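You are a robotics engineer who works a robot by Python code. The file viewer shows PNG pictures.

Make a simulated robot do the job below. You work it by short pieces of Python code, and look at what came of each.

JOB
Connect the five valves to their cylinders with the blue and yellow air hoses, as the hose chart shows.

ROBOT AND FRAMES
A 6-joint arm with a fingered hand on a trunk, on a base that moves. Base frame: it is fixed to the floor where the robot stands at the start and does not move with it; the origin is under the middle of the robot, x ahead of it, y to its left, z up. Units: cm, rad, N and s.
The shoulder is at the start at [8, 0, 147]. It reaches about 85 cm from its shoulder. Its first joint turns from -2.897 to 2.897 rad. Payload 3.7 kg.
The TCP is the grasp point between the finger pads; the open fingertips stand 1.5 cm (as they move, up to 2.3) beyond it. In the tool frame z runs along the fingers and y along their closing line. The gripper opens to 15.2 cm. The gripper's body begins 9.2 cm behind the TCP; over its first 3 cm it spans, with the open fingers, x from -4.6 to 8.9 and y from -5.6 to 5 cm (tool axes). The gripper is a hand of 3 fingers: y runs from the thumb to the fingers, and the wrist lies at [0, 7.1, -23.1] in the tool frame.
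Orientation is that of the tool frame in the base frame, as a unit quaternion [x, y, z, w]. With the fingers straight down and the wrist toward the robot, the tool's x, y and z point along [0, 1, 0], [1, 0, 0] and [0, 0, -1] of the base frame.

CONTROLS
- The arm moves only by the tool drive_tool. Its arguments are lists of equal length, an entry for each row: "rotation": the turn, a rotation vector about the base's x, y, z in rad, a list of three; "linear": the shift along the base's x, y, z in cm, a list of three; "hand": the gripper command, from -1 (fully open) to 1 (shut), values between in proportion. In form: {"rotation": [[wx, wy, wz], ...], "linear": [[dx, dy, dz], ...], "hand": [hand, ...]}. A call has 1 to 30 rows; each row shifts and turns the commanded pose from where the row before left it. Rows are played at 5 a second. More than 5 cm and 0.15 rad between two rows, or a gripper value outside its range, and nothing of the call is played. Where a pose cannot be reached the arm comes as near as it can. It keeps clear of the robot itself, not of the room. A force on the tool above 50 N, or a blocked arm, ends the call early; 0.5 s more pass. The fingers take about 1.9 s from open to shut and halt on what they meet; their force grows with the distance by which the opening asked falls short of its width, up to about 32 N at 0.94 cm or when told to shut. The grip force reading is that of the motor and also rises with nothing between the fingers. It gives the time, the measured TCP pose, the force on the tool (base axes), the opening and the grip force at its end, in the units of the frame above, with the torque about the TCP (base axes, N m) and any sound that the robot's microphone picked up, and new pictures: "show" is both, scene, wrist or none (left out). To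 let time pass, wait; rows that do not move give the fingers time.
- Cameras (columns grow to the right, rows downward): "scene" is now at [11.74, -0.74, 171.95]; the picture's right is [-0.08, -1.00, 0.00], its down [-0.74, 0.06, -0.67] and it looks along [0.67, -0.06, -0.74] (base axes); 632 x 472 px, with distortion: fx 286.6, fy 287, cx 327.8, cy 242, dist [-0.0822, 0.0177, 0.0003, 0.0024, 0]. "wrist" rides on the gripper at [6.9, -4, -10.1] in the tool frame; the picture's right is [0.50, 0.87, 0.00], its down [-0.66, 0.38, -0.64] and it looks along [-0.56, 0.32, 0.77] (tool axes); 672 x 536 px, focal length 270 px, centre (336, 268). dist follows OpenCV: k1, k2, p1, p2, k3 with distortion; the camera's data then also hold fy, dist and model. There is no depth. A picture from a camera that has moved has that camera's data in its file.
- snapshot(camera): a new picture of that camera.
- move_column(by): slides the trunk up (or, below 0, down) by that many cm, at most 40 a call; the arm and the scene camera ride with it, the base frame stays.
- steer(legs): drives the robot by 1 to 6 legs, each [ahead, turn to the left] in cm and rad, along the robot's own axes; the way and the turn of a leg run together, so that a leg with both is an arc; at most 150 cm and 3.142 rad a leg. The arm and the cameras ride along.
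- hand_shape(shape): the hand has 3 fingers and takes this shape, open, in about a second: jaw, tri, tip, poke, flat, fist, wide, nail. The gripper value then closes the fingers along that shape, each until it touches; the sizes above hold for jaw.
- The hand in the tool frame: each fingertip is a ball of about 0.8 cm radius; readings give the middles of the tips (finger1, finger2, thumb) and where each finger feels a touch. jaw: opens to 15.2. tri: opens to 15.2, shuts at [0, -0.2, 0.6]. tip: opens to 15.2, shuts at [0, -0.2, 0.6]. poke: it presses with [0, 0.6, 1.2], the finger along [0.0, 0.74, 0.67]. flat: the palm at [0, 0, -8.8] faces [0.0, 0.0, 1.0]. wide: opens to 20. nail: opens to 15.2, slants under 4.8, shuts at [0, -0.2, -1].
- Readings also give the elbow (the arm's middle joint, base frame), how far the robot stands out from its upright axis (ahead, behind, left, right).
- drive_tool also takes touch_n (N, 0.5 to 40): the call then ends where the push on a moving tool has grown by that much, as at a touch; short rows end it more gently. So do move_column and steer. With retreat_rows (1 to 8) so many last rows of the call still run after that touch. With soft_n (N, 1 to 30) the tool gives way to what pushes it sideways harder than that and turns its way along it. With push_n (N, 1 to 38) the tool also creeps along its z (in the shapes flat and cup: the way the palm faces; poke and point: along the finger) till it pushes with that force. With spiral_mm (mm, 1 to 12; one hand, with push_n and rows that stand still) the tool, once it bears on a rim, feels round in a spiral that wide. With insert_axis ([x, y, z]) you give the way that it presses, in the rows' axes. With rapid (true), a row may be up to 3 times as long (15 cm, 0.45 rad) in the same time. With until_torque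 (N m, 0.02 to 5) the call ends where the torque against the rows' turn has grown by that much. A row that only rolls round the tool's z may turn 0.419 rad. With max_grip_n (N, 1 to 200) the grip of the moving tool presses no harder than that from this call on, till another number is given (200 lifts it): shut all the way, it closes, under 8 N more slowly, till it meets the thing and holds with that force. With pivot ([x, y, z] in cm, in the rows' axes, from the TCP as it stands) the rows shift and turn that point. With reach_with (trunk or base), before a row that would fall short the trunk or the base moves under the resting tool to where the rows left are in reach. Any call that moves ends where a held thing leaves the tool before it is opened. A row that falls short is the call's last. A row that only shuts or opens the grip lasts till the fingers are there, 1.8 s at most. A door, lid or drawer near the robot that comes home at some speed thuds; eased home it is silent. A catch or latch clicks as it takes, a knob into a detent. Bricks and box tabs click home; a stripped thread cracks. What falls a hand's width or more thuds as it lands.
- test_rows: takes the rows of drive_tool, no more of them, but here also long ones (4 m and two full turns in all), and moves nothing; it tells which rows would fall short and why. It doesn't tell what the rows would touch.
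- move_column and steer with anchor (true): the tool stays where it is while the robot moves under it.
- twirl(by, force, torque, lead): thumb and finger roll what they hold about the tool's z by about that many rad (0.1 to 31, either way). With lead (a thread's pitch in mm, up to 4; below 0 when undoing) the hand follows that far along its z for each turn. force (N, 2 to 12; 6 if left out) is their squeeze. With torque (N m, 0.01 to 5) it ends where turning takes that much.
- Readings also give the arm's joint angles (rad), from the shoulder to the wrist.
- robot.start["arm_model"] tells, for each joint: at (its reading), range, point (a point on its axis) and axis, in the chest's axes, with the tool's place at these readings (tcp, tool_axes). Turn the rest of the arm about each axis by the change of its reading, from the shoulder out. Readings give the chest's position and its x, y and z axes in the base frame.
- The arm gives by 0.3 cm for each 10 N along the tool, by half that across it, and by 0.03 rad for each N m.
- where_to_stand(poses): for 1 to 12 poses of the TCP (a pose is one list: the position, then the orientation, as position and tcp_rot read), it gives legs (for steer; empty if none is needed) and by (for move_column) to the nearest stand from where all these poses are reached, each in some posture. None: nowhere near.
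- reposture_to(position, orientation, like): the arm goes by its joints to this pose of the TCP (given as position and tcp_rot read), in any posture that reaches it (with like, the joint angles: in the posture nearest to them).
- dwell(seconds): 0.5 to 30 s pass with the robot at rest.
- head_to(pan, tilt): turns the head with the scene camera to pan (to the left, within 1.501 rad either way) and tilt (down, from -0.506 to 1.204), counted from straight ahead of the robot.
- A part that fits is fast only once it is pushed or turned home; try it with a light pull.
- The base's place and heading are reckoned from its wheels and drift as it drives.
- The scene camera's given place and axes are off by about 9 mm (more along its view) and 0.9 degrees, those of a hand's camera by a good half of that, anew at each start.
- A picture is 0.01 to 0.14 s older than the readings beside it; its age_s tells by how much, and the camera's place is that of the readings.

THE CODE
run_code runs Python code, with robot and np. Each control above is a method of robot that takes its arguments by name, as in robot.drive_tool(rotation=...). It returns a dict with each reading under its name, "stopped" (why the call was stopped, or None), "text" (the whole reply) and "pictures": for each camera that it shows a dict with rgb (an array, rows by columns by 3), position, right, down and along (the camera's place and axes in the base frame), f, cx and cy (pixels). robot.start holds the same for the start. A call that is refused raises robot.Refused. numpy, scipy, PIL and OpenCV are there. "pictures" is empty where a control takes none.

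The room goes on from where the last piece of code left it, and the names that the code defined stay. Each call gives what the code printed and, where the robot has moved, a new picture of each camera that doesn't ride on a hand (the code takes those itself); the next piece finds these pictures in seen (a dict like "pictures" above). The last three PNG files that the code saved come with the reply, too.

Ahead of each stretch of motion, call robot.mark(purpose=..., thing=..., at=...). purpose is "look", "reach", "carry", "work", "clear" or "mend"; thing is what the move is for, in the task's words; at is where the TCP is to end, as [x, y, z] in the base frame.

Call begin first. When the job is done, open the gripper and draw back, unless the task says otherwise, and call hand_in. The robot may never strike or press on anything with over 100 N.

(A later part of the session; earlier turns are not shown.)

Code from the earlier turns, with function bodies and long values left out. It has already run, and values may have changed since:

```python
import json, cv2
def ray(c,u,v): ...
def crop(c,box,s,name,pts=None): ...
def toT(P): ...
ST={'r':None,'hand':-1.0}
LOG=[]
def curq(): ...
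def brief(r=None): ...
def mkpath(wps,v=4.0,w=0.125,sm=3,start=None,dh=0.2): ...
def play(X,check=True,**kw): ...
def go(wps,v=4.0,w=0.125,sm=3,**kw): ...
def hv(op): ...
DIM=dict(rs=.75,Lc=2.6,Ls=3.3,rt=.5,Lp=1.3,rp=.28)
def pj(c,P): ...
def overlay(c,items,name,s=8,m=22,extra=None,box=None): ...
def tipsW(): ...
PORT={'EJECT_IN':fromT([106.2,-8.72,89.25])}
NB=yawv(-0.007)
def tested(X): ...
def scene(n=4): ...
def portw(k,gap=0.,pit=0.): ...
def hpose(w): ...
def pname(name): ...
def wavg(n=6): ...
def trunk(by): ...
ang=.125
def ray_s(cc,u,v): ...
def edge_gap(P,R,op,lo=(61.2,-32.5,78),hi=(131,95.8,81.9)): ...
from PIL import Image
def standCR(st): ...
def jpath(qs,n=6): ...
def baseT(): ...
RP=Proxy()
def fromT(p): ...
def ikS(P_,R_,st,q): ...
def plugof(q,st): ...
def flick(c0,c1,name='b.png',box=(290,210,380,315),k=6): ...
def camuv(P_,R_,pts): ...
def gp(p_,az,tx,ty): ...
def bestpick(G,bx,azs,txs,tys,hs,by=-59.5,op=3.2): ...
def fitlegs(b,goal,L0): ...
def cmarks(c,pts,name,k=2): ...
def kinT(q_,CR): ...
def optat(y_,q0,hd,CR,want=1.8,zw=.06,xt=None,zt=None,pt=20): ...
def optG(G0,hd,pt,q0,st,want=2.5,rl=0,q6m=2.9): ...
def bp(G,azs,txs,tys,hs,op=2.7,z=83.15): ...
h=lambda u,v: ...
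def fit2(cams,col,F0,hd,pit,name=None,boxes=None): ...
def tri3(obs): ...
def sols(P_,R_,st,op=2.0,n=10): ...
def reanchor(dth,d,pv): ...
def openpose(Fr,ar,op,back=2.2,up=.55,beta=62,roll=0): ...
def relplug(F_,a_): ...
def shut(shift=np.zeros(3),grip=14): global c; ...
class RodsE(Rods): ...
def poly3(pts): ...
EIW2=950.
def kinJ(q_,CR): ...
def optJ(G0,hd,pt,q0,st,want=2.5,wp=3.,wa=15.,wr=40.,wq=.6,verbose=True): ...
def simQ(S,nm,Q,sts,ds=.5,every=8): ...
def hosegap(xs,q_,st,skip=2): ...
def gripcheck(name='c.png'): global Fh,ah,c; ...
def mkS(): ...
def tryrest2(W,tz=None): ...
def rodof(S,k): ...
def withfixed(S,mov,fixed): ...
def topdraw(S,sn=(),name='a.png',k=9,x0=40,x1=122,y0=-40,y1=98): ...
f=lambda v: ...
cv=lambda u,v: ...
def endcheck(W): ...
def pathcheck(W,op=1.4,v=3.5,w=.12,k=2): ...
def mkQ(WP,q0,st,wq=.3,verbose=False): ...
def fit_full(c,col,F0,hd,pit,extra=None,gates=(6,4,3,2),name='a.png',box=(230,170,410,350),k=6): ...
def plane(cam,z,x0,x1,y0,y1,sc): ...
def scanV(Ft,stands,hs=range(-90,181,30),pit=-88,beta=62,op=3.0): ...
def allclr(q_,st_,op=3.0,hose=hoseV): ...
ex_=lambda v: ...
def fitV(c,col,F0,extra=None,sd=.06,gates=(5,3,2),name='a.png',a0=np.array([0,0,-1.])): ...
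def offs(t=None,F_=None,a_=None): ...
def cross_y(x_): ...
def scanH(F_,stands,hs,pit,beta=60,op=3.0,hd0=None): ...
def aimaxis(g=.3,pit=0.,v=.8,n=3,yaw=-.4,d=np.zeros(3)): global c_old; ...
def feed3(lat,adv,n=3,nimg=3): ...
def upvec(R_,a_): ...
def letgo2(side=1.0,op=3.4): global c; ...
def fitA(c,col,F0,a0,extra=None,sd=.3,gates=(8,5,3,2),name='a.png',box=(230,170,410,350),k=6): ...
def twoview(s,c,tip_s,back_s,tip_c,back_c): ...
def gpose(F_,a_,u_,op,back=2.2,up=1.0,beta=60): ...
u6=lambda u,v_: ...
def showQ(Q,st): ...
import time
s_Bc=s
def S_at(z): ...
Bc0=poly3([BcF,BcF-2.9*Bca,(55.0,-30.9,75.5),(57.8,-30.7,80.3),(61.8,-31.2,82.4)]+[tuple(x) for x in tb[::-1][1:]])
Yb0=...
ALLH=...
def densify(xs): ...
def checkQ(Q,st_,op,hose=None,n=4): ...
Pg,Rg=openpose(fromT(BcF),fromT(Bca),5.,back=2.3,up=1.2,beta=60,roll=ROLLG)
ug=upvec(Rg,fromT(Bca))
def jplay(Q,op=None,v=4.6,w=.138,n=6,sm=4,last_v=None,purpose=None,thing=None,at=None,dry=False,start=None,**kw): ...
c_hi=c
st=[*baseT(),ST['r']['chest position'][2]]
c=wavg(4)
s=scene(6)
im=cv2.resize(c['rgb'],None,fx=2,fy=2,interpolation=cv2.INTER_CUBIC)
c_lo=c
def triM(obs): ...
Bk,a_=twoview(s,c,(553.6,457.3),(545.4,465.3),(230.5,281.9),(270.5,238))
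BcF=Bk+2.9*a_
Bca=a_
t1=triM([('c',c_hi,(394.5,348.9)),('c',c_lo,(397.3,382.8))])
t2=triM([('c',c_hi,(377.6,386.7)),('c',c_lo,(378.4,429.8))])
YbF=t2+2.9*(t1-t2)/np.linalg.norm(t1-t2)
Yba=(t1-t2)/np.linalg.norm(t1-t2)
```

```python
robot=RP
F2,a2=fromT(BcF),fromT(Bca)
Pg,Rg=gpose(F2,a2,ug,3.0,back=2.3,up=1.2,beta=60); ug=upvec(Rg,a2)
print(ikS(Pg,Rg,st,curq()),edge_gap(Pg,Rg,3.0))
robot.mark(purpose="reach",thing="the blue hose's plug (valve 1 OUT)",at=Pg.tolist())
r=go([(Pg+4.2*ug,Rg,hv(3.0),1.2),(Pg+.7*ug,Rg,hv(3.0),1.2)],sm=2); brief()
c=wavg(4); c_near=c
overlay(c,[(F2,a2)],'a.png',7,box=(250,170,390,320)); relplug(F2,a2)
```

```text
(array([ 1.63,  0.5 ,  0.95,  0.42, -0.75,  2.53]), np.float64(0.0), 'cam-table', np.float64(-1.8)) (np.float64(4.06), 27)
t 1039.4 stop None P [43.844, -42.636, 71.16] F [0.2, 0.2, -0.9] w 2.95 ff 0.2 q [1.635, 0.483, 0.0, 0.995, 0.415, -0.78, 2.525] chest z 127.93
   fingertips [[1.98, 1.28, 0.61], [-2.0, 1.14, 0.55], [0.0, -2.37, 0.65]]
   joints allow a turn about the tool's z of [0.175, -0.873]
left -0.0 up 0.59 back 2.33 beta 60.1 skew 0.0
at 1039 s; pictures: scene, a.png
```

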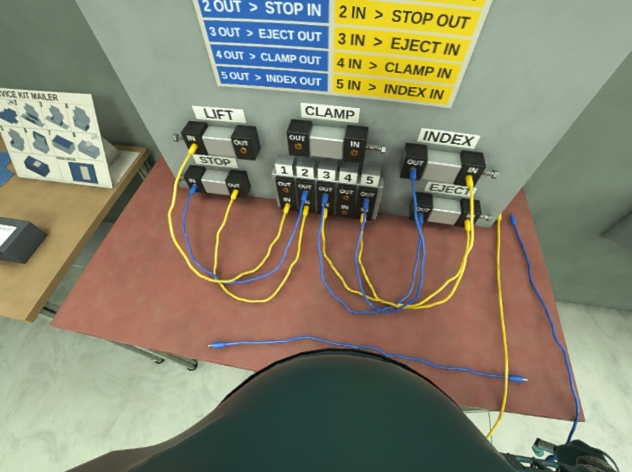

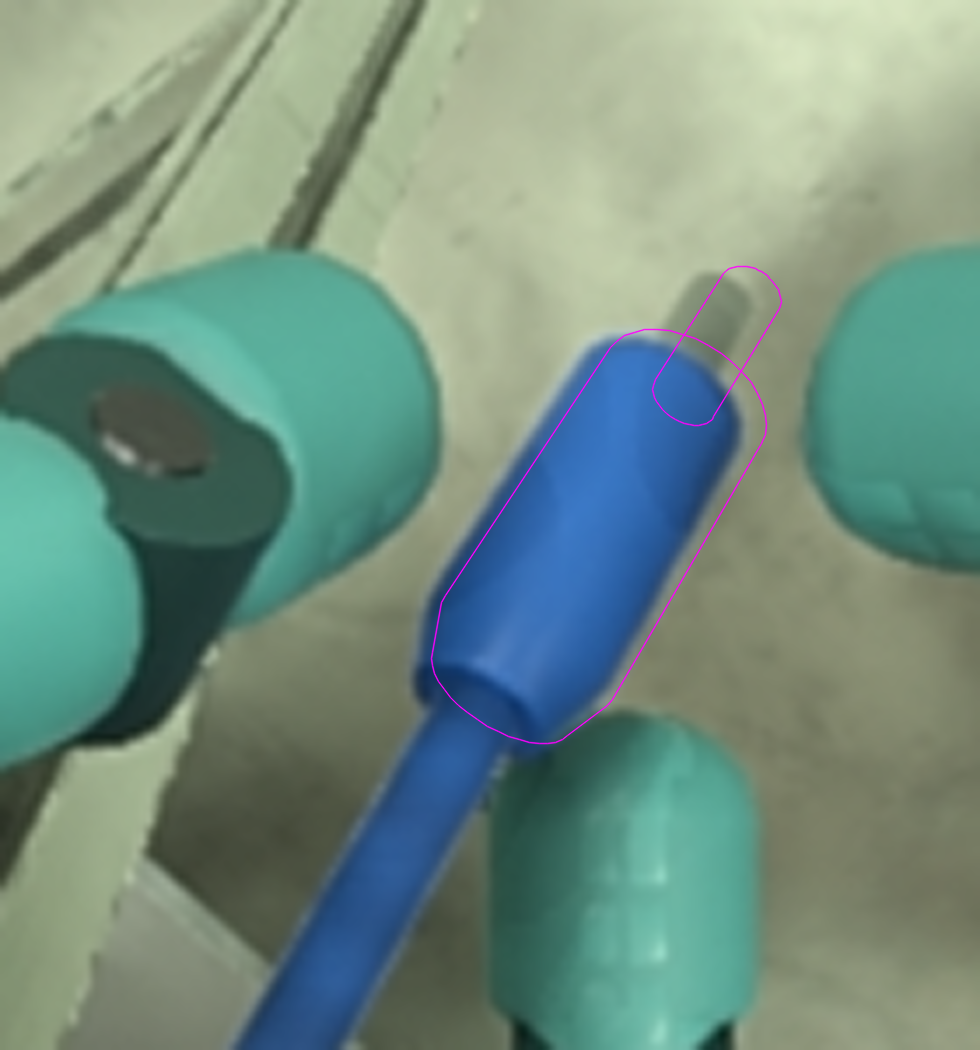

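```python
robot=RP
bk=triM([('c',c_lo,(230.5,281.9)),('c',c_near,(317.8,271.2))])
F3,a3=fitA(c_near,'B',BcF,Bca,name=None,sd=.1); relplug(F3,a3); print('back centre',toT(F3-2.86*a3))
ex_=lambda F_,a_:(pj(c_lo,F_-2.86*a_)[0]-np.array([230.5,281.9]))*2
F4,a4=fitA(c_near,'B',BcF,Bca,name='a.png',sd=.1,extra=ex_,box=(260,180,390,310),k=8); l_,u_,G=relplug(F4,a4)
s2=scene(6); crop(s2,(500,410,632,472),7,'b.png',pts=pj(s2,tipsW()))
```

```text
[ 53.64 -31.54  71.14] [0.04, 0.04]
[ 52.18 -31.71  68.76] [-0.46 -0.04 -0.89] [-175.  -63.] 152 29
left -0.08 up 0.37 back 2.29 beta 61.2 skew 1.3
back centre [ 53.49 -31.6   71.3 ]
[ 52.19 -31.69  68.71] [-0.46 -0.03 -0.89] [-176.  -63.] 151 29
left -0.1 up 0.35 back 2.33 beta 61.3 skew 1.1
at 1039 s; pictures: a.png, b.png
```

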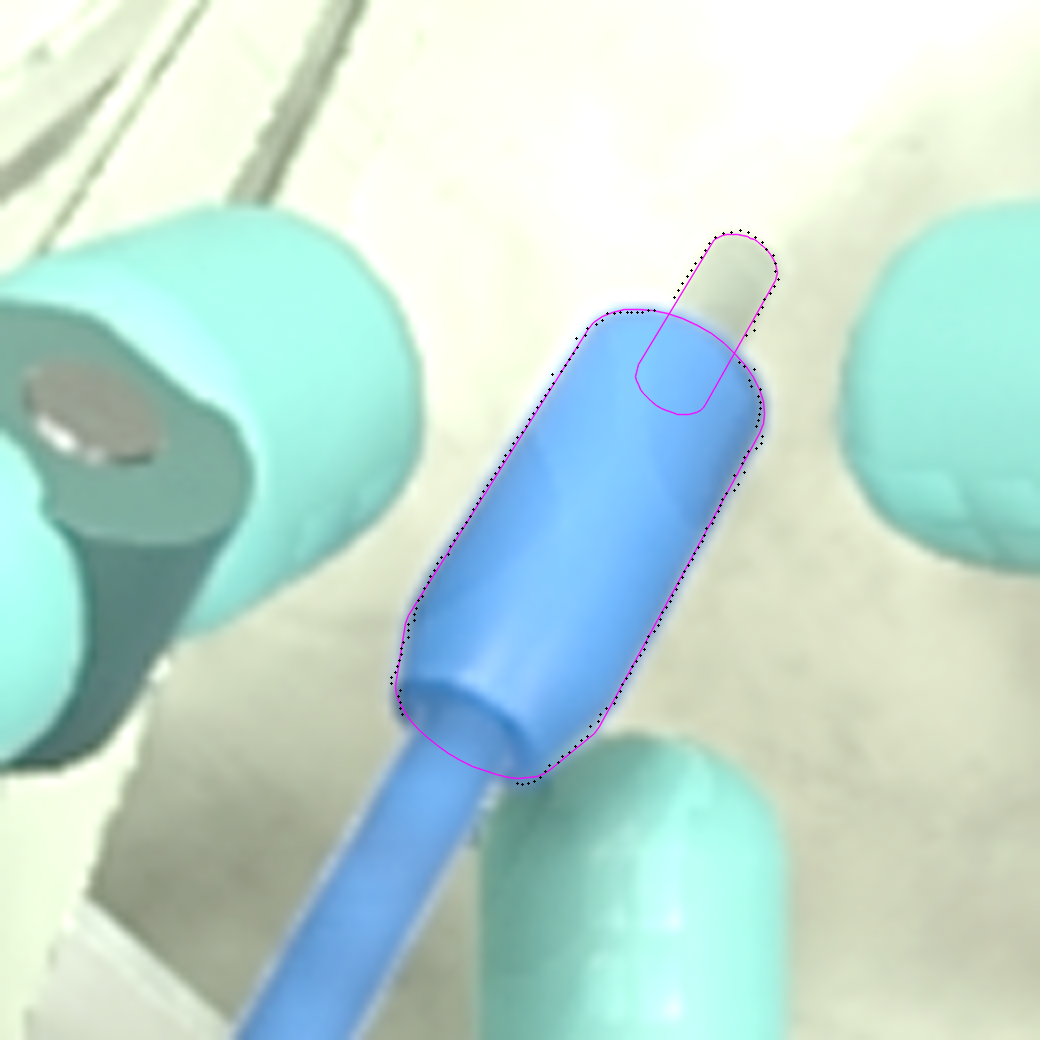

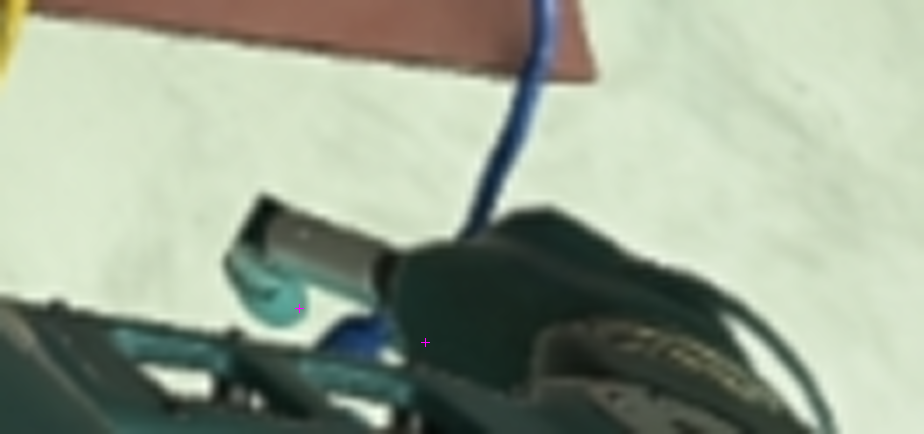

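```python
robot=RP
COL='B'; CURP='1OUT'
Fm=F4+.5*(fromT(bk)-(F4-2.86*a4)); d=Fm-G
shift=l_*(d@l_)+u_*(d@u_-1.35)+a4*(d@a4-2.25); print(toT(shift))
shut(shift); print(offs())
```

```text
[ 0.93 -0.04 -0.59]
t 1041.0 stop None P [44.784, -42.781, 70.55] F [0.5, 0.7, 0.7] w 1.33 ff 9.8 q [1.616, 0.489, 0.0, 0.963, 0.41, -0.747, 2.536] chest z 127.93
   mean force [-0.14, -0.19, -0.11]
   fingertips [[1.18, 0.68, 0.47], [-0.66, 0.28, 0.51], [0.09, -1.58, 0.54]]
   touch [[0.93, 0.26, 0.65], [-0.09, -0.04, 0.45], [0.17, -1.11, 0.41]]
   joints allow a turn about the tool's z of [0.175, -0.873]
inhand F [ 0.68 -0.16  1.98] a [0.23 0.12 0.97] beta 75.2 lat 0.5 d [1.29 1.17 1.25] back [1.25 1.67 1.7 ] n 67 21 rms 0.37
d23 2.01 offset(touch) 0.33 offset(fit) 0.68 top 1.36 True
world [ 52.73 -32.11  68.61] [-165.65  -76.28]
back [1.25 1.67 1.7 ] beta 75.2 skew 0.5
[0.68 0.31 0.82]
at 1041 s; pictures: scene, a.png
```

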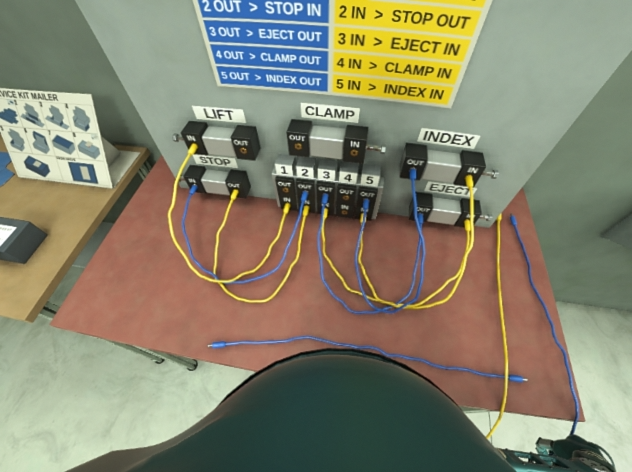

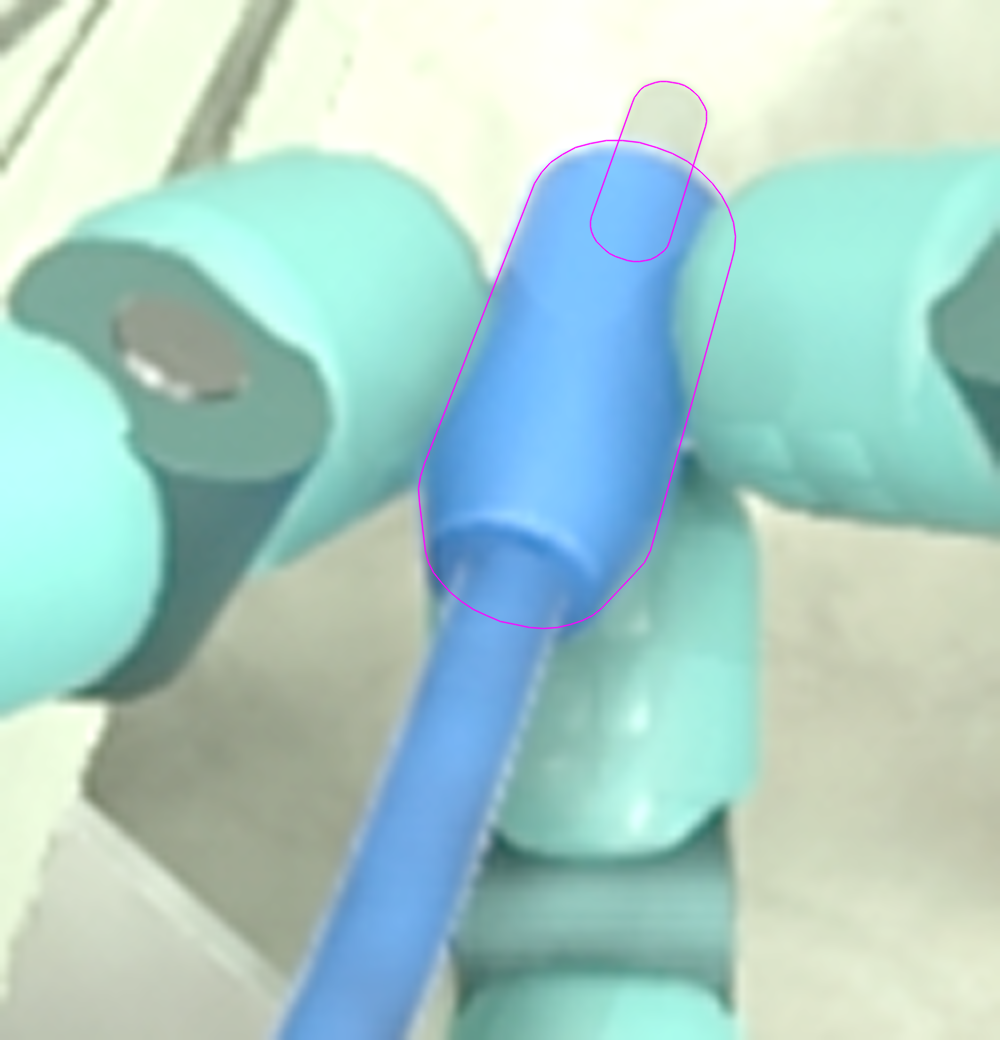

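```python
robot=RP
c_old=c; q0=curq(); st=[*baseT(),ST['r']['chest position'][2]]
G,a_,ro=kinJ(q0,standCR(st)); print(G,ang(a_),ro)
WP=[((52,-31,84),-160,-60),((57,-30,104),-145,-25),((66,-28,128),-118,15),((74,-24,152),-85,42),((80,-14,168),-52,50)]
Q1=mkQ(WP,q0,st,wq=.3); showQ(Q1,st)
fixedH={k:ALLH[k] for k in ('B4','Y3','B3','Ya','Y1','B1','Y2','B2','Yb')}
t0=time.time()
S40=RodsE({'Bc':Bc0,'B4':ALLH['B4'],'Yb':Yb0},fixed=('B4','Yb'),eiw=EIW2); S40.clamp('BcL',G+2*a_,a_)
for i in range(20): S40.step()
sn=simQ(S40,'BcL',Q1,[st]*len(Q1)); print(time.time()-t0)
topdraw(S40,sn)
```

```text
[ 53.31 -31.67  70.53] [-165.11  -76.32] 22.71174408446979
[ 1.62  0.49  0.96  0.41 -0.75  2.54] [ 53. -32.  71.] [-165.  -76.] 23 [6.5, 3.3]
[ 1.54  0.51  1.46  0.2  -1.37  2.38] [ 52. -31.  84.] [-162.  -59.] 5 [14.2, 6.1]
[ 1.2   0.6   1.91 -0.3  -1.75  2.02] [ 57. -30. 104.] [-145.  -24.] 4 [15.6, 20.5]
[ 0.93  0.76  2.2  -0.54 -1.72  1.26] [ 66. -28. 128.] [-119.   16.] 2 [19.6, 41.2]
[ 0.95  1.19  2.21 -0.13 -1.79  0.78] [ 74. -24. 152.] [-89.  42.] -6 [32.3, 57.3]
[ 0.98  1.61  2.01  0.42 -1.87  0.9 ] [ 80. -14. 168.] [-58.  51.] -9 [42.4, 70.3]
1 [ 52. -31.  84.] [-162.  -59.] load [ 630. -150.  191.  163. -139.] tail [114.9 -26.7  82.5] [-0.  1.]
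2 [ 57. -30. 104.] [-145.  -24.] load [ 761. -163.  299.  284.  -67.] tail [115.5 -25.7  82.5] [10.  1.]
3 [ 66. -28. 128.] [-119.   16.] load [-22.  11. -63. 306. -82.] tail [106.9 -27.1  82.5] [-6.  1.]
4 [ 74. -24. 152.] [-89.  42.] load [-144.   10. -121.  339.  -58.] tail [ 81.  -22.8  83.3] [-15. -78.]
5 [ 80. -14. 168.] [-58.  51.] load [-183.  -15. -140.  361.   30.] tail [ 78.7 -12.5  98.8] [-100.  -89.]
6.801692247390747
at 1041 s; pictures: a.png
```

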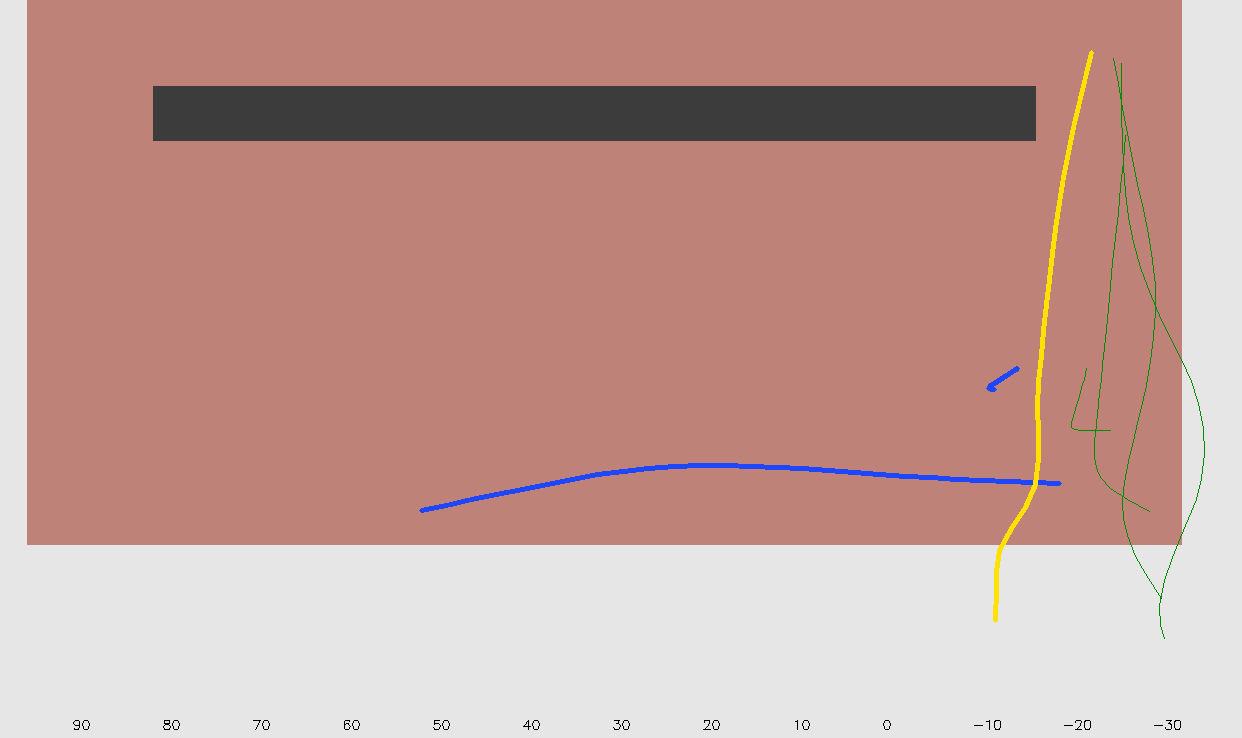

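```python
robot=RP
WP=[((45.5,-31.5,81),-170,-48),((45,-31,96),-168,-12),((56,-32,121),-145,18),((72,-32,149),-105,40),((79,-24,165),-70,50)]
Q1=mkQ(WP,q0,st,wq=.3); showQ(Q1,st)
S40=RodsE({'Bc':Bc0,'B4':ALLH['B4'],'Yb':Yb0},fixed=('B4','Yb'),eiw=EIW2); G,a_,ro=kinJ(q0,standCR(st)); S40.clamp('BcL',G+2*a_,a_)
for i in range(20): S40.step()
sn=simQ(S40,'BcL',Q1,[st]*len(Q1))
for x_,q_ in zip(sn,Q1[1:]): print(hosegap(x_,q_,st),end=' ')
WP2=[((90,0,168),-30,50),((92,35,168),10,50),((76,62,167),50,50),((56,76,163),75,50),((48,78,148),78,46),((52,78,136),68,42)]
Q2=mkQ(WP2,Q1[-1],st,wq=.3); print(); showQ(Q2,st)
sn2=simQ(S40,'BcL',Q2,[st]*len(Q2))
for x_,q_ in zip(sn2,Q2[1:]): print(hosegap(x_,q_,st),end=' ')
topdraw(S40,sn+sn2)
```

```text
[ 1.62  0.49  0.96  0.41 -0.75  2.54] [ 53. -32.  71.] [-165.  -76.] 23 [6.5, 3.3]
[ 1.57  0.49  1.34 -0.03 -1.2   2.39] [ 46. -32.  81.] [-170.  -47.] 3 [13.2, 9.2]
[ 1.34  0.51  1.57 -0.62 -1.43  2.21] [ 45. -31.  96.] [-167.  -12.] 0 [13.6, 15.7]
[ 1.07  0.66  1.87 -0.87 -1.42  1.62] [ 56. -32. 121.] [-146.   19.] 3 [17.0, 33.6]
[ 0.94  1.14  1.89 -0.47 -1.45  0.9 ] [ 72. -32. 149.] [-109.   40.] -4 [30.6, 55.0]
[ 0.96  1.49  1.86  0.04 -1.64  0.7 ] [ 79. -24. 165.] [-77.  51.] -11 [42.0, 67.5]
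1 [ 46. -32.  81.] [-170.  -47.] load [ 318.  111. -380.  730. -225.] tail [114.6 -26.5  82.5] [2. 1.]
2 [ 45. -31.  96.] [-167.  -12.] load [-220.   99. -331.  692. -212.] tail [110.6 -26.8  82.5] [9. 1.]
3 [ 56. -32. 121.] [-146.   19.] load [-29.   7. -54. 240. -42.] tail [104.8 -28.   82.6] [3. 2.]
4 [ 72. -32. 149.] [-109.   40.] load [-52.   7. -60. 256. -39.] tail [ 87.7 -28.7  82.5] [ -0. -57.]
5 [ 79. -24. 165.] [-77.  51.] load [-129.   -6. -110.  321.  -20.] tail [ 78.3 -21.9  95.8] [-108.  -89.]
(np.float64(0.9), 20, np.float64(12.0)) (np.float64(1.2), 20, np.float64(10.2)) (np.float64(1.2), 20, np.float64(10.2)) (np.float64(1.2), 20, np.float64(9.9)) (np.float64(1.2), 20, np.float64(9.1)) 
[ 0.96  1.49  1.86  0.04 -1.64  0.7 ] [ 79. -24. 165.] [-77.  51.] -11 [42.0, 67.5]
[ 0.65  1.62  2.04  0.52 -1.87  0.97] [ 90.   0. 168.] [-35.  51.] -8 [42.6, 70.1]
[-0.09  1.62  2.09  0.66 -1.83  1.14] [ 92.  35. 168.] [10. 51.] 0 [42.9, 69.7]
[-0.79  1.55  2.01  0.65 -1.71  1.07] [ 76.  62. 167.] [51. 51.] 1 [42.4, 68.7]
[-1.32  1.41  1.92  0.53 -1.54  0.91] [ 56.  76. 163.] [75. 50.] 1 [39.7, 64.9]
[-1.53  1.    2.16  0.39 -1.45  0.87] [ 48.  78. 148.] [78. 46.] 2 [27.1, 52.3]
[-1.55  0.68  2.25  0.16 -1.31  0.85] [ 52.  78. 136.] [67. 41.] 0 [19.0, 42.6]
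1 [ 90.   0. 168.] [-35.  51.] load [-65.  -2. -54. 208.   6.] tail [87.7  0.4 98.8] [-98. -89.]
2 [ 92.  35. 168.] [10. 51.] load [-65.  -2. -53. 204.   8.] tail [89.7 33.  98.7] [-71. -89.]
3 [ 76.  62. 167.] [51. 51.] load [-65.  -2. -53. 203.   8.] tail [75.3 58.7 97.8] [-41. -89.]
4 [ 56.  76. 163.] [75. 50.] load [-65.  -2. -53. 204.   8.] tail [56.7 72.6 93.7] [-23. -89.]
5 [ 48.  78. 148.] [78. 46.] load [-63.  -1. -57. 223.   6.] tail [48.1 74.8 78.8] [  8. -89.]
6 [ 52.  78. 136.] [67. 41.] load [-59.   1. -61. 244.  -2.] tail [50.3 75.  67. ] [156. -90.]
(np.float64(1.2), 20, np.float64(4.7)) (np.float64(1.3), 20, np.float64(3.3)) (np.float64(1.3), 20, np.float64(6.1)) (np.float64(1.3), 20, np.float64(8.7)) (np.float64(1.3), 20, np.float64(9.2)) (np.float64(1.3), 20, np.float64(9.7))
at 1041 s; pictures: a.png
```

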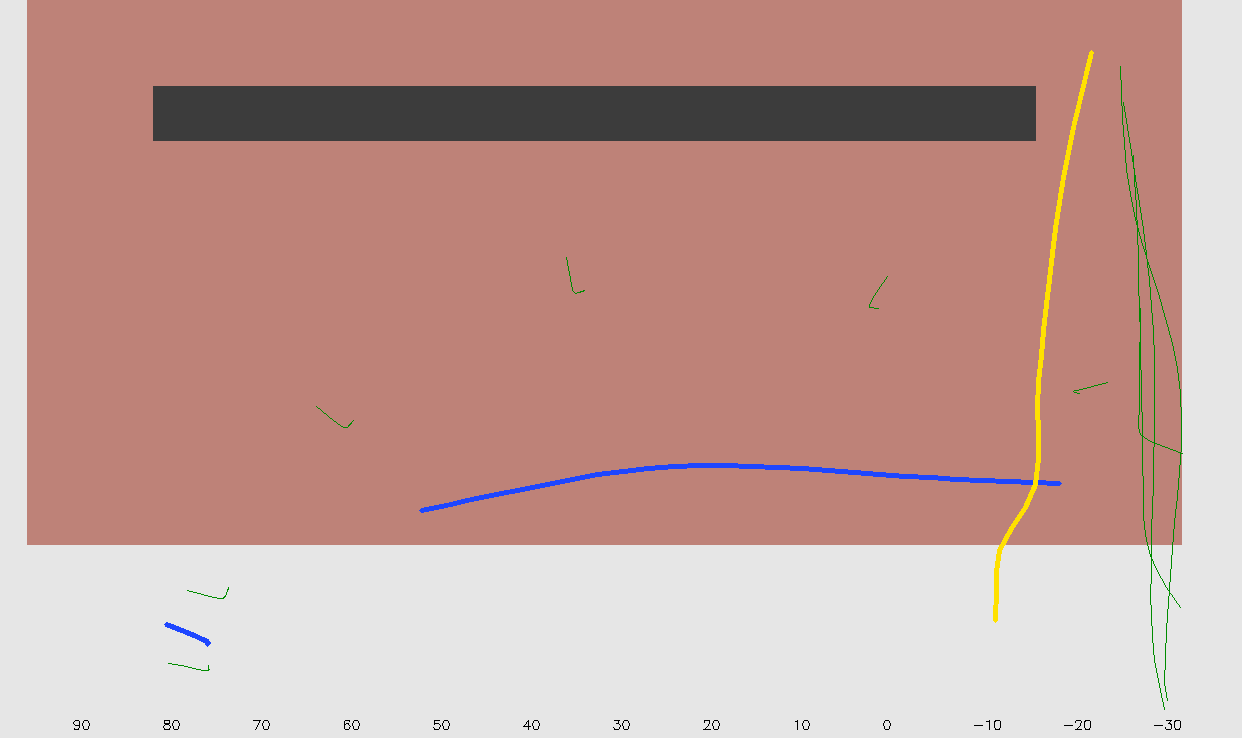

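```python
robot=RP
HP_=np.vstack([densify(ALLH[k]) for k in ('Y3','B3','Ya','Y1','B1','Y2','B2')])
o=[]
for i in range(len(Q2)-1):
    for t in np.linspace(0,1,6)[1:]:
        G,a_,_=kinJ(Q2[i]*(1-t)+Q2[i+1]*t,standCR(st)); tl=G-2.5*a_*[1,1,0]-[0,0,70.5]
        d=np.linalg.norm(HP_[:,:2]-tl[:2],axis=1); m_=d<7; o.append((tl.round(0).tolist(),round(float(tl[2]-HP_[m_,2].max()),1) if m_.any() else None))
print(o[:16])
CURP='1OUT'; hole=PORT[CURP]-.35*NB
WP3=[((66,77,123),48,36),((86,72,110),20,22),((93,58,101),2,12),((96,47,95),-3,5)]
Q3=mkQ(WP3,Q2[-1],st,wq=.3)
Pe,Re=hpose(portw('1OUT',3.8,1)+[-.35,1,.9,0,0]); qe=ikS(Pe,Re,st,Q3[-1]); print(qe); Q3.append(qe[0]); showQ(Q3,st)
S41=withfixed(S40,['Bc'],{k:ALLH[k] for k in ('B4','Y3','B3','Ya')})
t0=time.time(); sn3=simQ(S41,'BcL',Q3,[st]*len(Q3)); print(time.time()-t0)
checkQ(Q3,st,1.3,HP_)
topdraw(S41,sn3)
```

```text
[([82.0, -18.0, 95.0], None), ([84.0, -14.0, 96.0], None), ([87.0, -9.0, 97.0], 10.2), ([88.0, -4.0, 97.0], -4.6), ([89.0, 1.0, 97.0], -4.8), ([91.0, 7.0, 98.0], -6.2), ([93.0, 14.0, 97.0], -6.5), ([93.0, 21.0, 97.0], 6.1), ([92.0, 28.0, 97.0], 6.2), ([91.0, 35.0, 97.0], 6.5), ([89.0, 40.0, 97.0], 7.3), ([87.0, 46.0, 97.0], 9.8), ([84.0, 51.0, 97.0], 12.2), ([80.0, 56.0, 97.0], 11.6), ([75.0, 61.0, 97.0], 13.3), ([72.0, 64.0, 96.0], None)]
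(array([-0.46,  0.06,  1.94,  0.19, -0.96,  1.12]), np.float64(0.0), 'hand-cyl', np.float64(2.2))
[-1.55  0.68  2.25  0.16 -1.31  0.85] [ 52.  78. 136.] [67. 41.] 0 [19.0, 42.6]
[-1.41  0.43  2.14 -0.11 -1.06  0.95] [ 66.  77. 123.] [47. 36.] -4 [13.0, 31.6]
[-1.13  0.41  1.81 -0.34 -0.95  1.28] [ 86.  72. 110.] [20. 22.] -5 [11.9, 22.0]
[-0.94  0.24  1.86 -0.42 -0.99  1.51] [ 93.  58. 101.] [ 1. 13.] -4 [9.5, 14.9]
[-0.71  0.08  1.94 -0.24 -0.97  1.43] [96. 47. 95.] [-5.  6.] -5 [7.6, 9.9]
[-0.46  0.06  1.94  0.19 -0.96  1.12] [99. 43. 93.] [-0.  1.] 0 [7.4, 8.5]
1 [ 66.  77. 123.] [47. 36.] load [-54.   3. -66. 267. -12.] tail [60.9 74.5 54.4] [121. -90.]
2 [ 86.  72. 110.] [20. 22.] load [-59.  19. -65. 261. -85.] tail [58.6 74.2 50.3] [170. -89.]
3 [ 93.  58. 101.] [ 1. 13.] load [ -70.   30.  -53.  189. -127.] tail [57.3 73.4 52.6] [147. -88.]
4 [96. 47. 95.] [-5.  6.] load [ -66.   31.  -45.  146. -133.] tail [56.5 69.4 55.5] [142. -87.]
5 [99. 43. 93.] [-0.  1.] load [ -56.   30.  -44.  142. -139.] tail [56.1 65.7 57.8] [146. -85.]
5.2929911613464355
[-1.41  0.43  2.14 -0.11 -1.06  0.95] [ 66.  77. 123.] [47. 36.] -4 armT,handT,hand-hose,arm-hose,env [13.  31.6 34.9 24.8 13. ] arm-table
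[-1.13  0.41  1.81 -0.34 -0.95  1.28] [ 86.  72. 110.] [20. 22.] -5 armT,handT,hand-hose,arm-hose,env [11.9 22.  13.5 19.8 11.9] arm-table
[-0.94  0.24  1.86 -0.42 -0.99  1.51] [ 93.  58. 101.] [ 1. 13.] -4 armT,handT,hand-hose,arm-hose,env [ 9.5 14.9  4.4 16.4  8.6] hand-cyl
[-0.71  0.08  1.94 -0.24 -0.97  1.43] [96. 47. 95.] [-5.  6.] -5 armT,handT,hand-hose,arm-hose,env [ 7.6  9.9  5.5 11.1  5.5] hand-cyl
[-0.46  0.06  1.94  0.19 -0.96  1.12] [99. 43. 93.] [-0.  1.] 0 armT,handT,hand-hose,arm-hose,env [7.4 8.5 0.9 8.7 2.3] hand-cyl
at 1041 s; pictures: a.png
```

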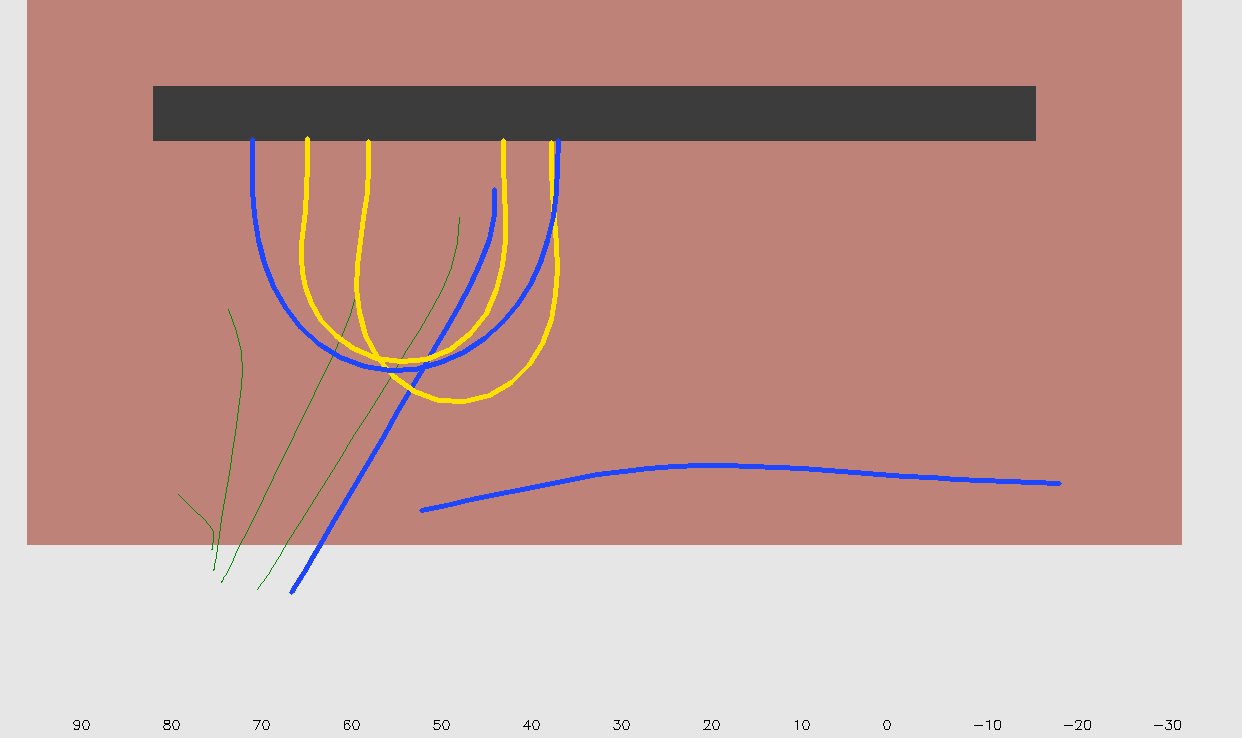

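```python
robot=RP
for y_ in (58,62,66):
    print('y',y_); scanH((55,y_,63.5),[st],(-95,-80,-65,-50,-35,-20),-76,hd0=150)
WP2=[((86,-4,176),-35,52),((89,28,175),5,52),((76,60,168),48,50),((57,73,163),73,50),((49,75,148),77,46),((52,75,136),67,42)]
Q1[-1]=optJ(np.array([78,-25,169.]),-72,50,Q1[-1],st,wq=.3)
Q2=mkQ(WP2,Q1[-1],st,wq=.3); showQ(Q2,st)
o=[]
for i in range(len(Q2)-1):
    for t in np.linspace(0,1,6)[1:]:
        G,a_,_=kinJ(Q2[i]*(1-t)+Q2[i+1]*t,standCR(st)); tl=G-2.5*a_*[1,1,0]-[0,0,70.5]
        d=np.linalg.norm(HP_[:,:2]-tl[:2],axis=1); m_=d<7; o.append((tl.round(0).tolist(),round(float(tl[2]-HP_[m_,2].max()),1) if m_.any() else None))
print(o[:16])
```

```text
y 58
[np.float64(42.15025357660938), np.float64(21.62369085882109), np.float64(2.4459826594561775), 127.93]
    (-95, [-1.64, -0.16, 1.5, -0.95, -1.07, -0.89], 4.4, 2.19)
    (-80, [-1.72, -0.06, 1.44, -0.88, -1.37, -0.76], 6.3, 3.31)
    (-65, [-1.74, 0.05, 1.34, -0.8, -1.61, -0.64], 7.7, 4.24)
    (-50, [-1.72, 0.18, 1.2, -0.7, -1.79, -0.49], 8.3, 4.88)
    (-35, [-1.68, 0.32, 1.02, -0.57, -1.91, -0.32], 8.3, 5.16)
    (-20, [-1.63, 0.47, 0.76, -0.41, -1.95, -0.13], 7.8, 5.05)
y 62
[np.float64(42.15025357660938), np.float64(21.62369085882109), np.float64(2.4459826594561775), 127.93]
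    (-95, [-1.63, -0.04, 1.39, -0.94, -1.06, -0.9], 4.4, 2.19)
    (-80, [-1.69, 0.06, 1.31, -0.89, -1.34, -0.77], 6.3, 3.31)
    (-65, [-1.71, 0.18, 1.18, -0.81, -1.56, -0.62], 7.7, 4.24)
    (-50, [-1.7, 0.32, 0.99, -0.7, -1.72, -0.46], 8.3, 4.88)
    (-35, [-1.67, 0.5, 0.71, -0.56, -1.79, -0.27], 8.3, 5.16)
y 66
[np.float64(42.15025357660938), np.float64(21.62369085882109), np.float64(2.4459826594561775), 127.93]
    (-95, [-1.61, 0.08, 1.25, -0.95, -1.03, -0.89], 4.4, 2.19)
    (-80, [-1.67, 0.19, 1.14, -0.9, -1.3, -0.75], 6.3, 3.31)
    (-65, [-1.69, 0.32, 0.97, -0.81, -1.5, -0.59], 7.7, 4.24)
    (-50, [-1.68, 0.51, 0.68, -0.7, -1.61, -0.39], 8.3, 4.88)
[ 1.06  1.58  1.74  0.24 -1.56  0.81] [ 78.  -25.1 168.9] [-76.  51.] -3
[ 1.06  1.58  1.74  0.24 -1.56  0.81] [ 78. -25. 169.] [-76.  51.] -3 [42.4, 70.7]
[ 0.88  1.81  1.77  0.73 -1.69  1.06] [ 86.  -4. 176.] [-38.  53.] -2 [42.6, 77.2]
[ 0.17  1.83  1.94  0.83 -1.77  1.26] [ 89.  28. 175.] [ 5. 53.] 1 [43.0, 75.9]
[-0.75  1.6   2.02  0.7  -1.74  1.15] [ 76.  60. 168.] [49. 50.] 4 [42.5, 69.9]
[-1.29  1.41  2.02  0.54 -1.62  0.96] [ 57.  73. 163.] [73. 51.] 1 [39.8, 64.8]
[-1.51  1.01  2.27  0.38 -1.58  0.9 ] [ 49.  75. 148.] [78. 46.] 0 [27.2, 52.6]
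[-1.58  0.66  2.36  0.12 -1.39  0.91] [ 52.  75. 136.] [65. 40.] 2 [18.7, 42.9]
[([80.0, -20.0, 100.0], None), ([82.0, -16.0, 102.0], None), ([83.0, -12.0, 103.0], None), ([84.0, -8.0, 105.0], 7.2), ([85.0, -3.0, 106.0], 5.3), ([87.0, 3.0, 105.0], 5.0), ([89.0, 9.0, 105.0], 2.5), ([89.0, 16.0, 105.0], 16.8), ([89.0, 22.0, 105.0], 15.4), ([87.0, 28.0, 104.0], 14.9), ([87.0, 34.0, 103.0], 13.6), ([86.0, 41.0, 102.0], 13.0), ([84.0, 47.0, 100.0], 14.2), ([80.0, 53.0, 99.0], 14.9), ([75.0, 59.0, 97.0], 14.2), ([72.0, 62.0, 97.0], None)]
at 1041 s; pictures: none, as the robot has not moved
```

```python
robot=RP
AT=hpose(portw('1OUT',-1.3))[0]
def jplay2(Q,vs,w=.12,n=6,sm=4,thing=None,at=None,purpose="carry",op=None,**kw):
    ps=jpath(Q,n); W=[(P_,R_,None if op is None or i<n else hv(op),vs[min(i//n,len(vs)-1)]) for i,(P_,R_) in enumerate(ps)]
    X=mkpath(W,w=w,sm=sm); print('rows',len(X)-1); X=tested(X)
    robot.mark(purpose=purpose,thing=thing,at=(X[-1,:3] if at is None else np.array(at)).tolist())
    r=play(X,**kw); brief(); return r
r=jplay2(Q1,[2.2,3.2,4,4,3.5],thing=pname('1OUT'),at=AT)
gripcheck(); print(offs())
```

```text
rows 36
STOPPED stopped in row 17: the held thing left the tool; the commanded pose is now the measured one
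t 1049.3 stop stopped in row 17: the held thing left the tool; the commanded pose is now the measured one P [68.792, -44.429, 165.53] F [0.2, 0.2, -0.2] w 0.15 ff 0.0 q [1.037, 1.508, 0.0, 1.77, 0.12, -1.55, 0.82] chest z 128.08
   fingertips [[0.99, 0.52, 0.71], [-0.32, 0.25, 0.56], [-0.07, -1.17, 0.73]]
   joints allow a turn about the tool's z of [1.745, -4.014]
   heard thud, thud
   stopped in row 17 the held thing left the tool; the commanded pose is now the measured one
inhand F [ 0.73 -0.17  1.98] a [0.23 0.14 0.96] beta 74.4 lat -0.0 d [1.   0.93 0.94] back [1.07 1.55 1.52] n 0 7 rms None
d23 1.45 offset(touch) None offset(fit) 0.55 top 1.12 False
[0.59 0.02 0.74]
at 1050 s; pictures: scene, c.png, a.png
```

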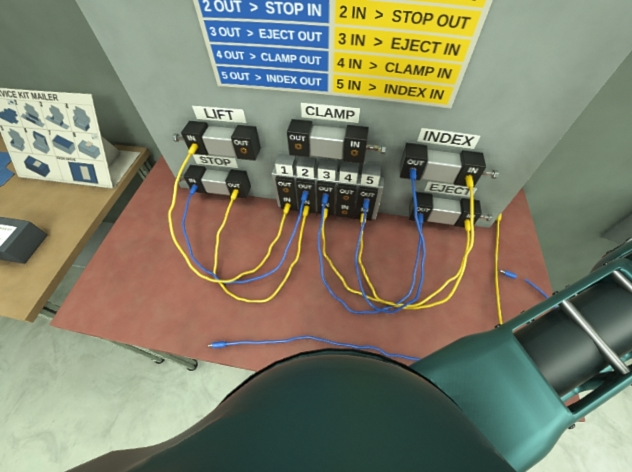

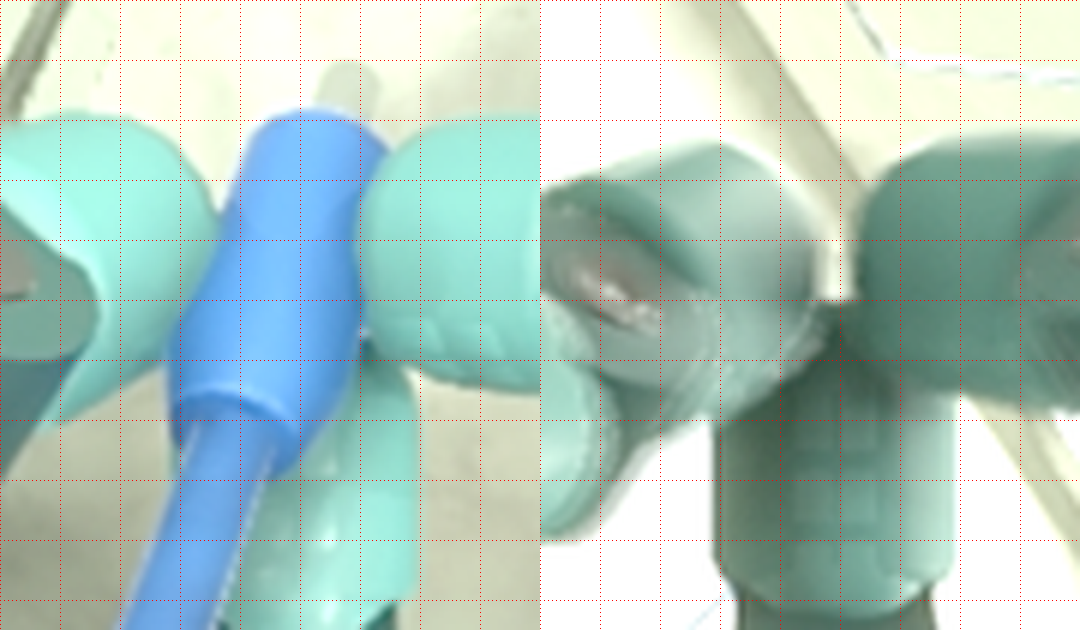

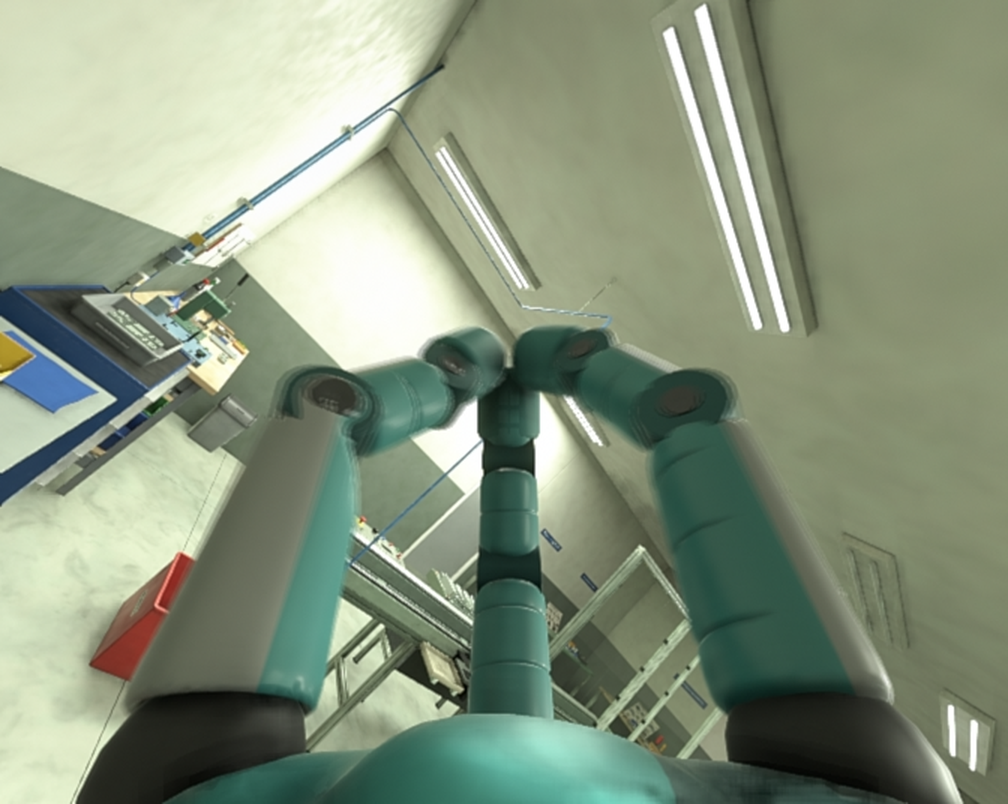

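```python
robot=RP
for r_ in LOG[-4:]:
    print({k:r_.get(k) for k in ('time','position','force','torque','grip_width','finger_force','fingertips','touch','heard','joint angles')})
s=scene(6); Image.fromarray(s['rgb']).resize((1264,944),Image.LANCZOS).save('a.png')
print(ST['r']['text'][:1500])
```

```text
{'time': 1039.4, 'position': [43.844, -42.636, 71.16], 'force': [0.2, 0.2, -0.9], 'torque': [0.02, -0.04, -0.03], 'grip_width': 2.95, 'finger_force': 0.2, 'fingertips': [[1.98, 1.28, 0.61], [-2.0, 1.14, 0.55], [0.0, -2.37, 0.65]], 'touch': None, 'heard': None, 'joint angles': [1.635, 0.483, 0.0, 0.995, 0.415, -0.78, 2.525]}
{'time': 1041.0, 'position': [44.784, -42.781, 70.55], 'force': [0.5, 0.7, 0.7], 'torque': [0.02, -0.02, 0.03], 'grip_width': 1.33, 'finger_force': 9.8, 'fingertips': [[1.18, 0.68, 0.47], [-0.66, 0.28, 0.51], [0.09, -1.58, 0.54]], 'touch': [[0.93, 0.26, 0.65], [-0.09, -0.04, 0.45], [0.17, -1.11, 0.41]], 'heard': None, 'joint angles': [1.616, 0.489, 0.0, 0.963, 0.41, -0.747, 2.536]}
{'time': 1045.3, 'position': [43.89, -44.095, 114.19], 'force': [0.4, 0.3, -1.0], 'torque': [0.01, 0.03, 0.01], 'grip_width': 1.21, 'finger_force': 10.0, 'fingertips': [[1.18, 0.68, 0.47], [-0.29, 0.23, 0.38], [0.05, -1.57, 0.53]], 'touch': [[0.96, 0.06, 0.66], [0.22, -0.07, 0.45], [0.33, -1.08, 0.54]], 'heard': None, 'joint angles': [1.138, 0.611, 0.0, 1.799, -0.808, -1.431, 1.784]}
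{'time': 1049.3, 'position': [68.792, -44.429, 165.53], 'force': [0.2, 0.2, -0.2], 'torque': [0.02, 0.0, -0.01], 'grip_width': 0.15, 'finger_force': 0.0, 'fingertips': [[0.99, 0.52, 0.71], [-0.32, 0.25, 0.56], [-0.07, -1.17, 0.73]], 'touch': None, 'heard': 'thud, thud', 'joint angles': [1.037, 1.508, 0.0, 1.77, 0.12, -1.55, 0.82]}
time: 1049.3
position: [67.24, -43.45, 165.53]
tcp_rot: [0.392, -0.257, 0.383, 0.796]
force: [0.2, 0.2, -0.2]
torque: [0.02, 0.0, -0.01]
grip_width: 0.15
finger_force: 0.0
shape: jaw
fingertips: [[0.99, 0.52, 0.71], [-0.32, 0.25, 0.56], [-0.07, -1.17, 0.73]]
joint angles: [1.037, 1.508, 0.0, 1.77, 0.12, -1.55, 0.82]
elbow: [64.15, -21.26, 129.18]
joints allow a turn about the tool's z of: [1.745, -4.014]
trunk travel left (down, up): [-64.0, 20.0]
robot x, y, heading: [44.68, 12.53, -0.192]
stands out: [41.9, 26.8, 30.4, 52.6]
chest position: [44.87, 12.16, 128.08]
chest axes: [[0.9807, -0.1953, -0.0007], [0.1953, 0.9807, 0.0008], [0.0005, -0.0009, 1.0]]
head pan, tilt: [0.12, 1.0]
heard: thud, thud
stopped in row 17: the held thing left the tool; the commanded pose is now the measured one
at 1053 s; pictures: a.png
```

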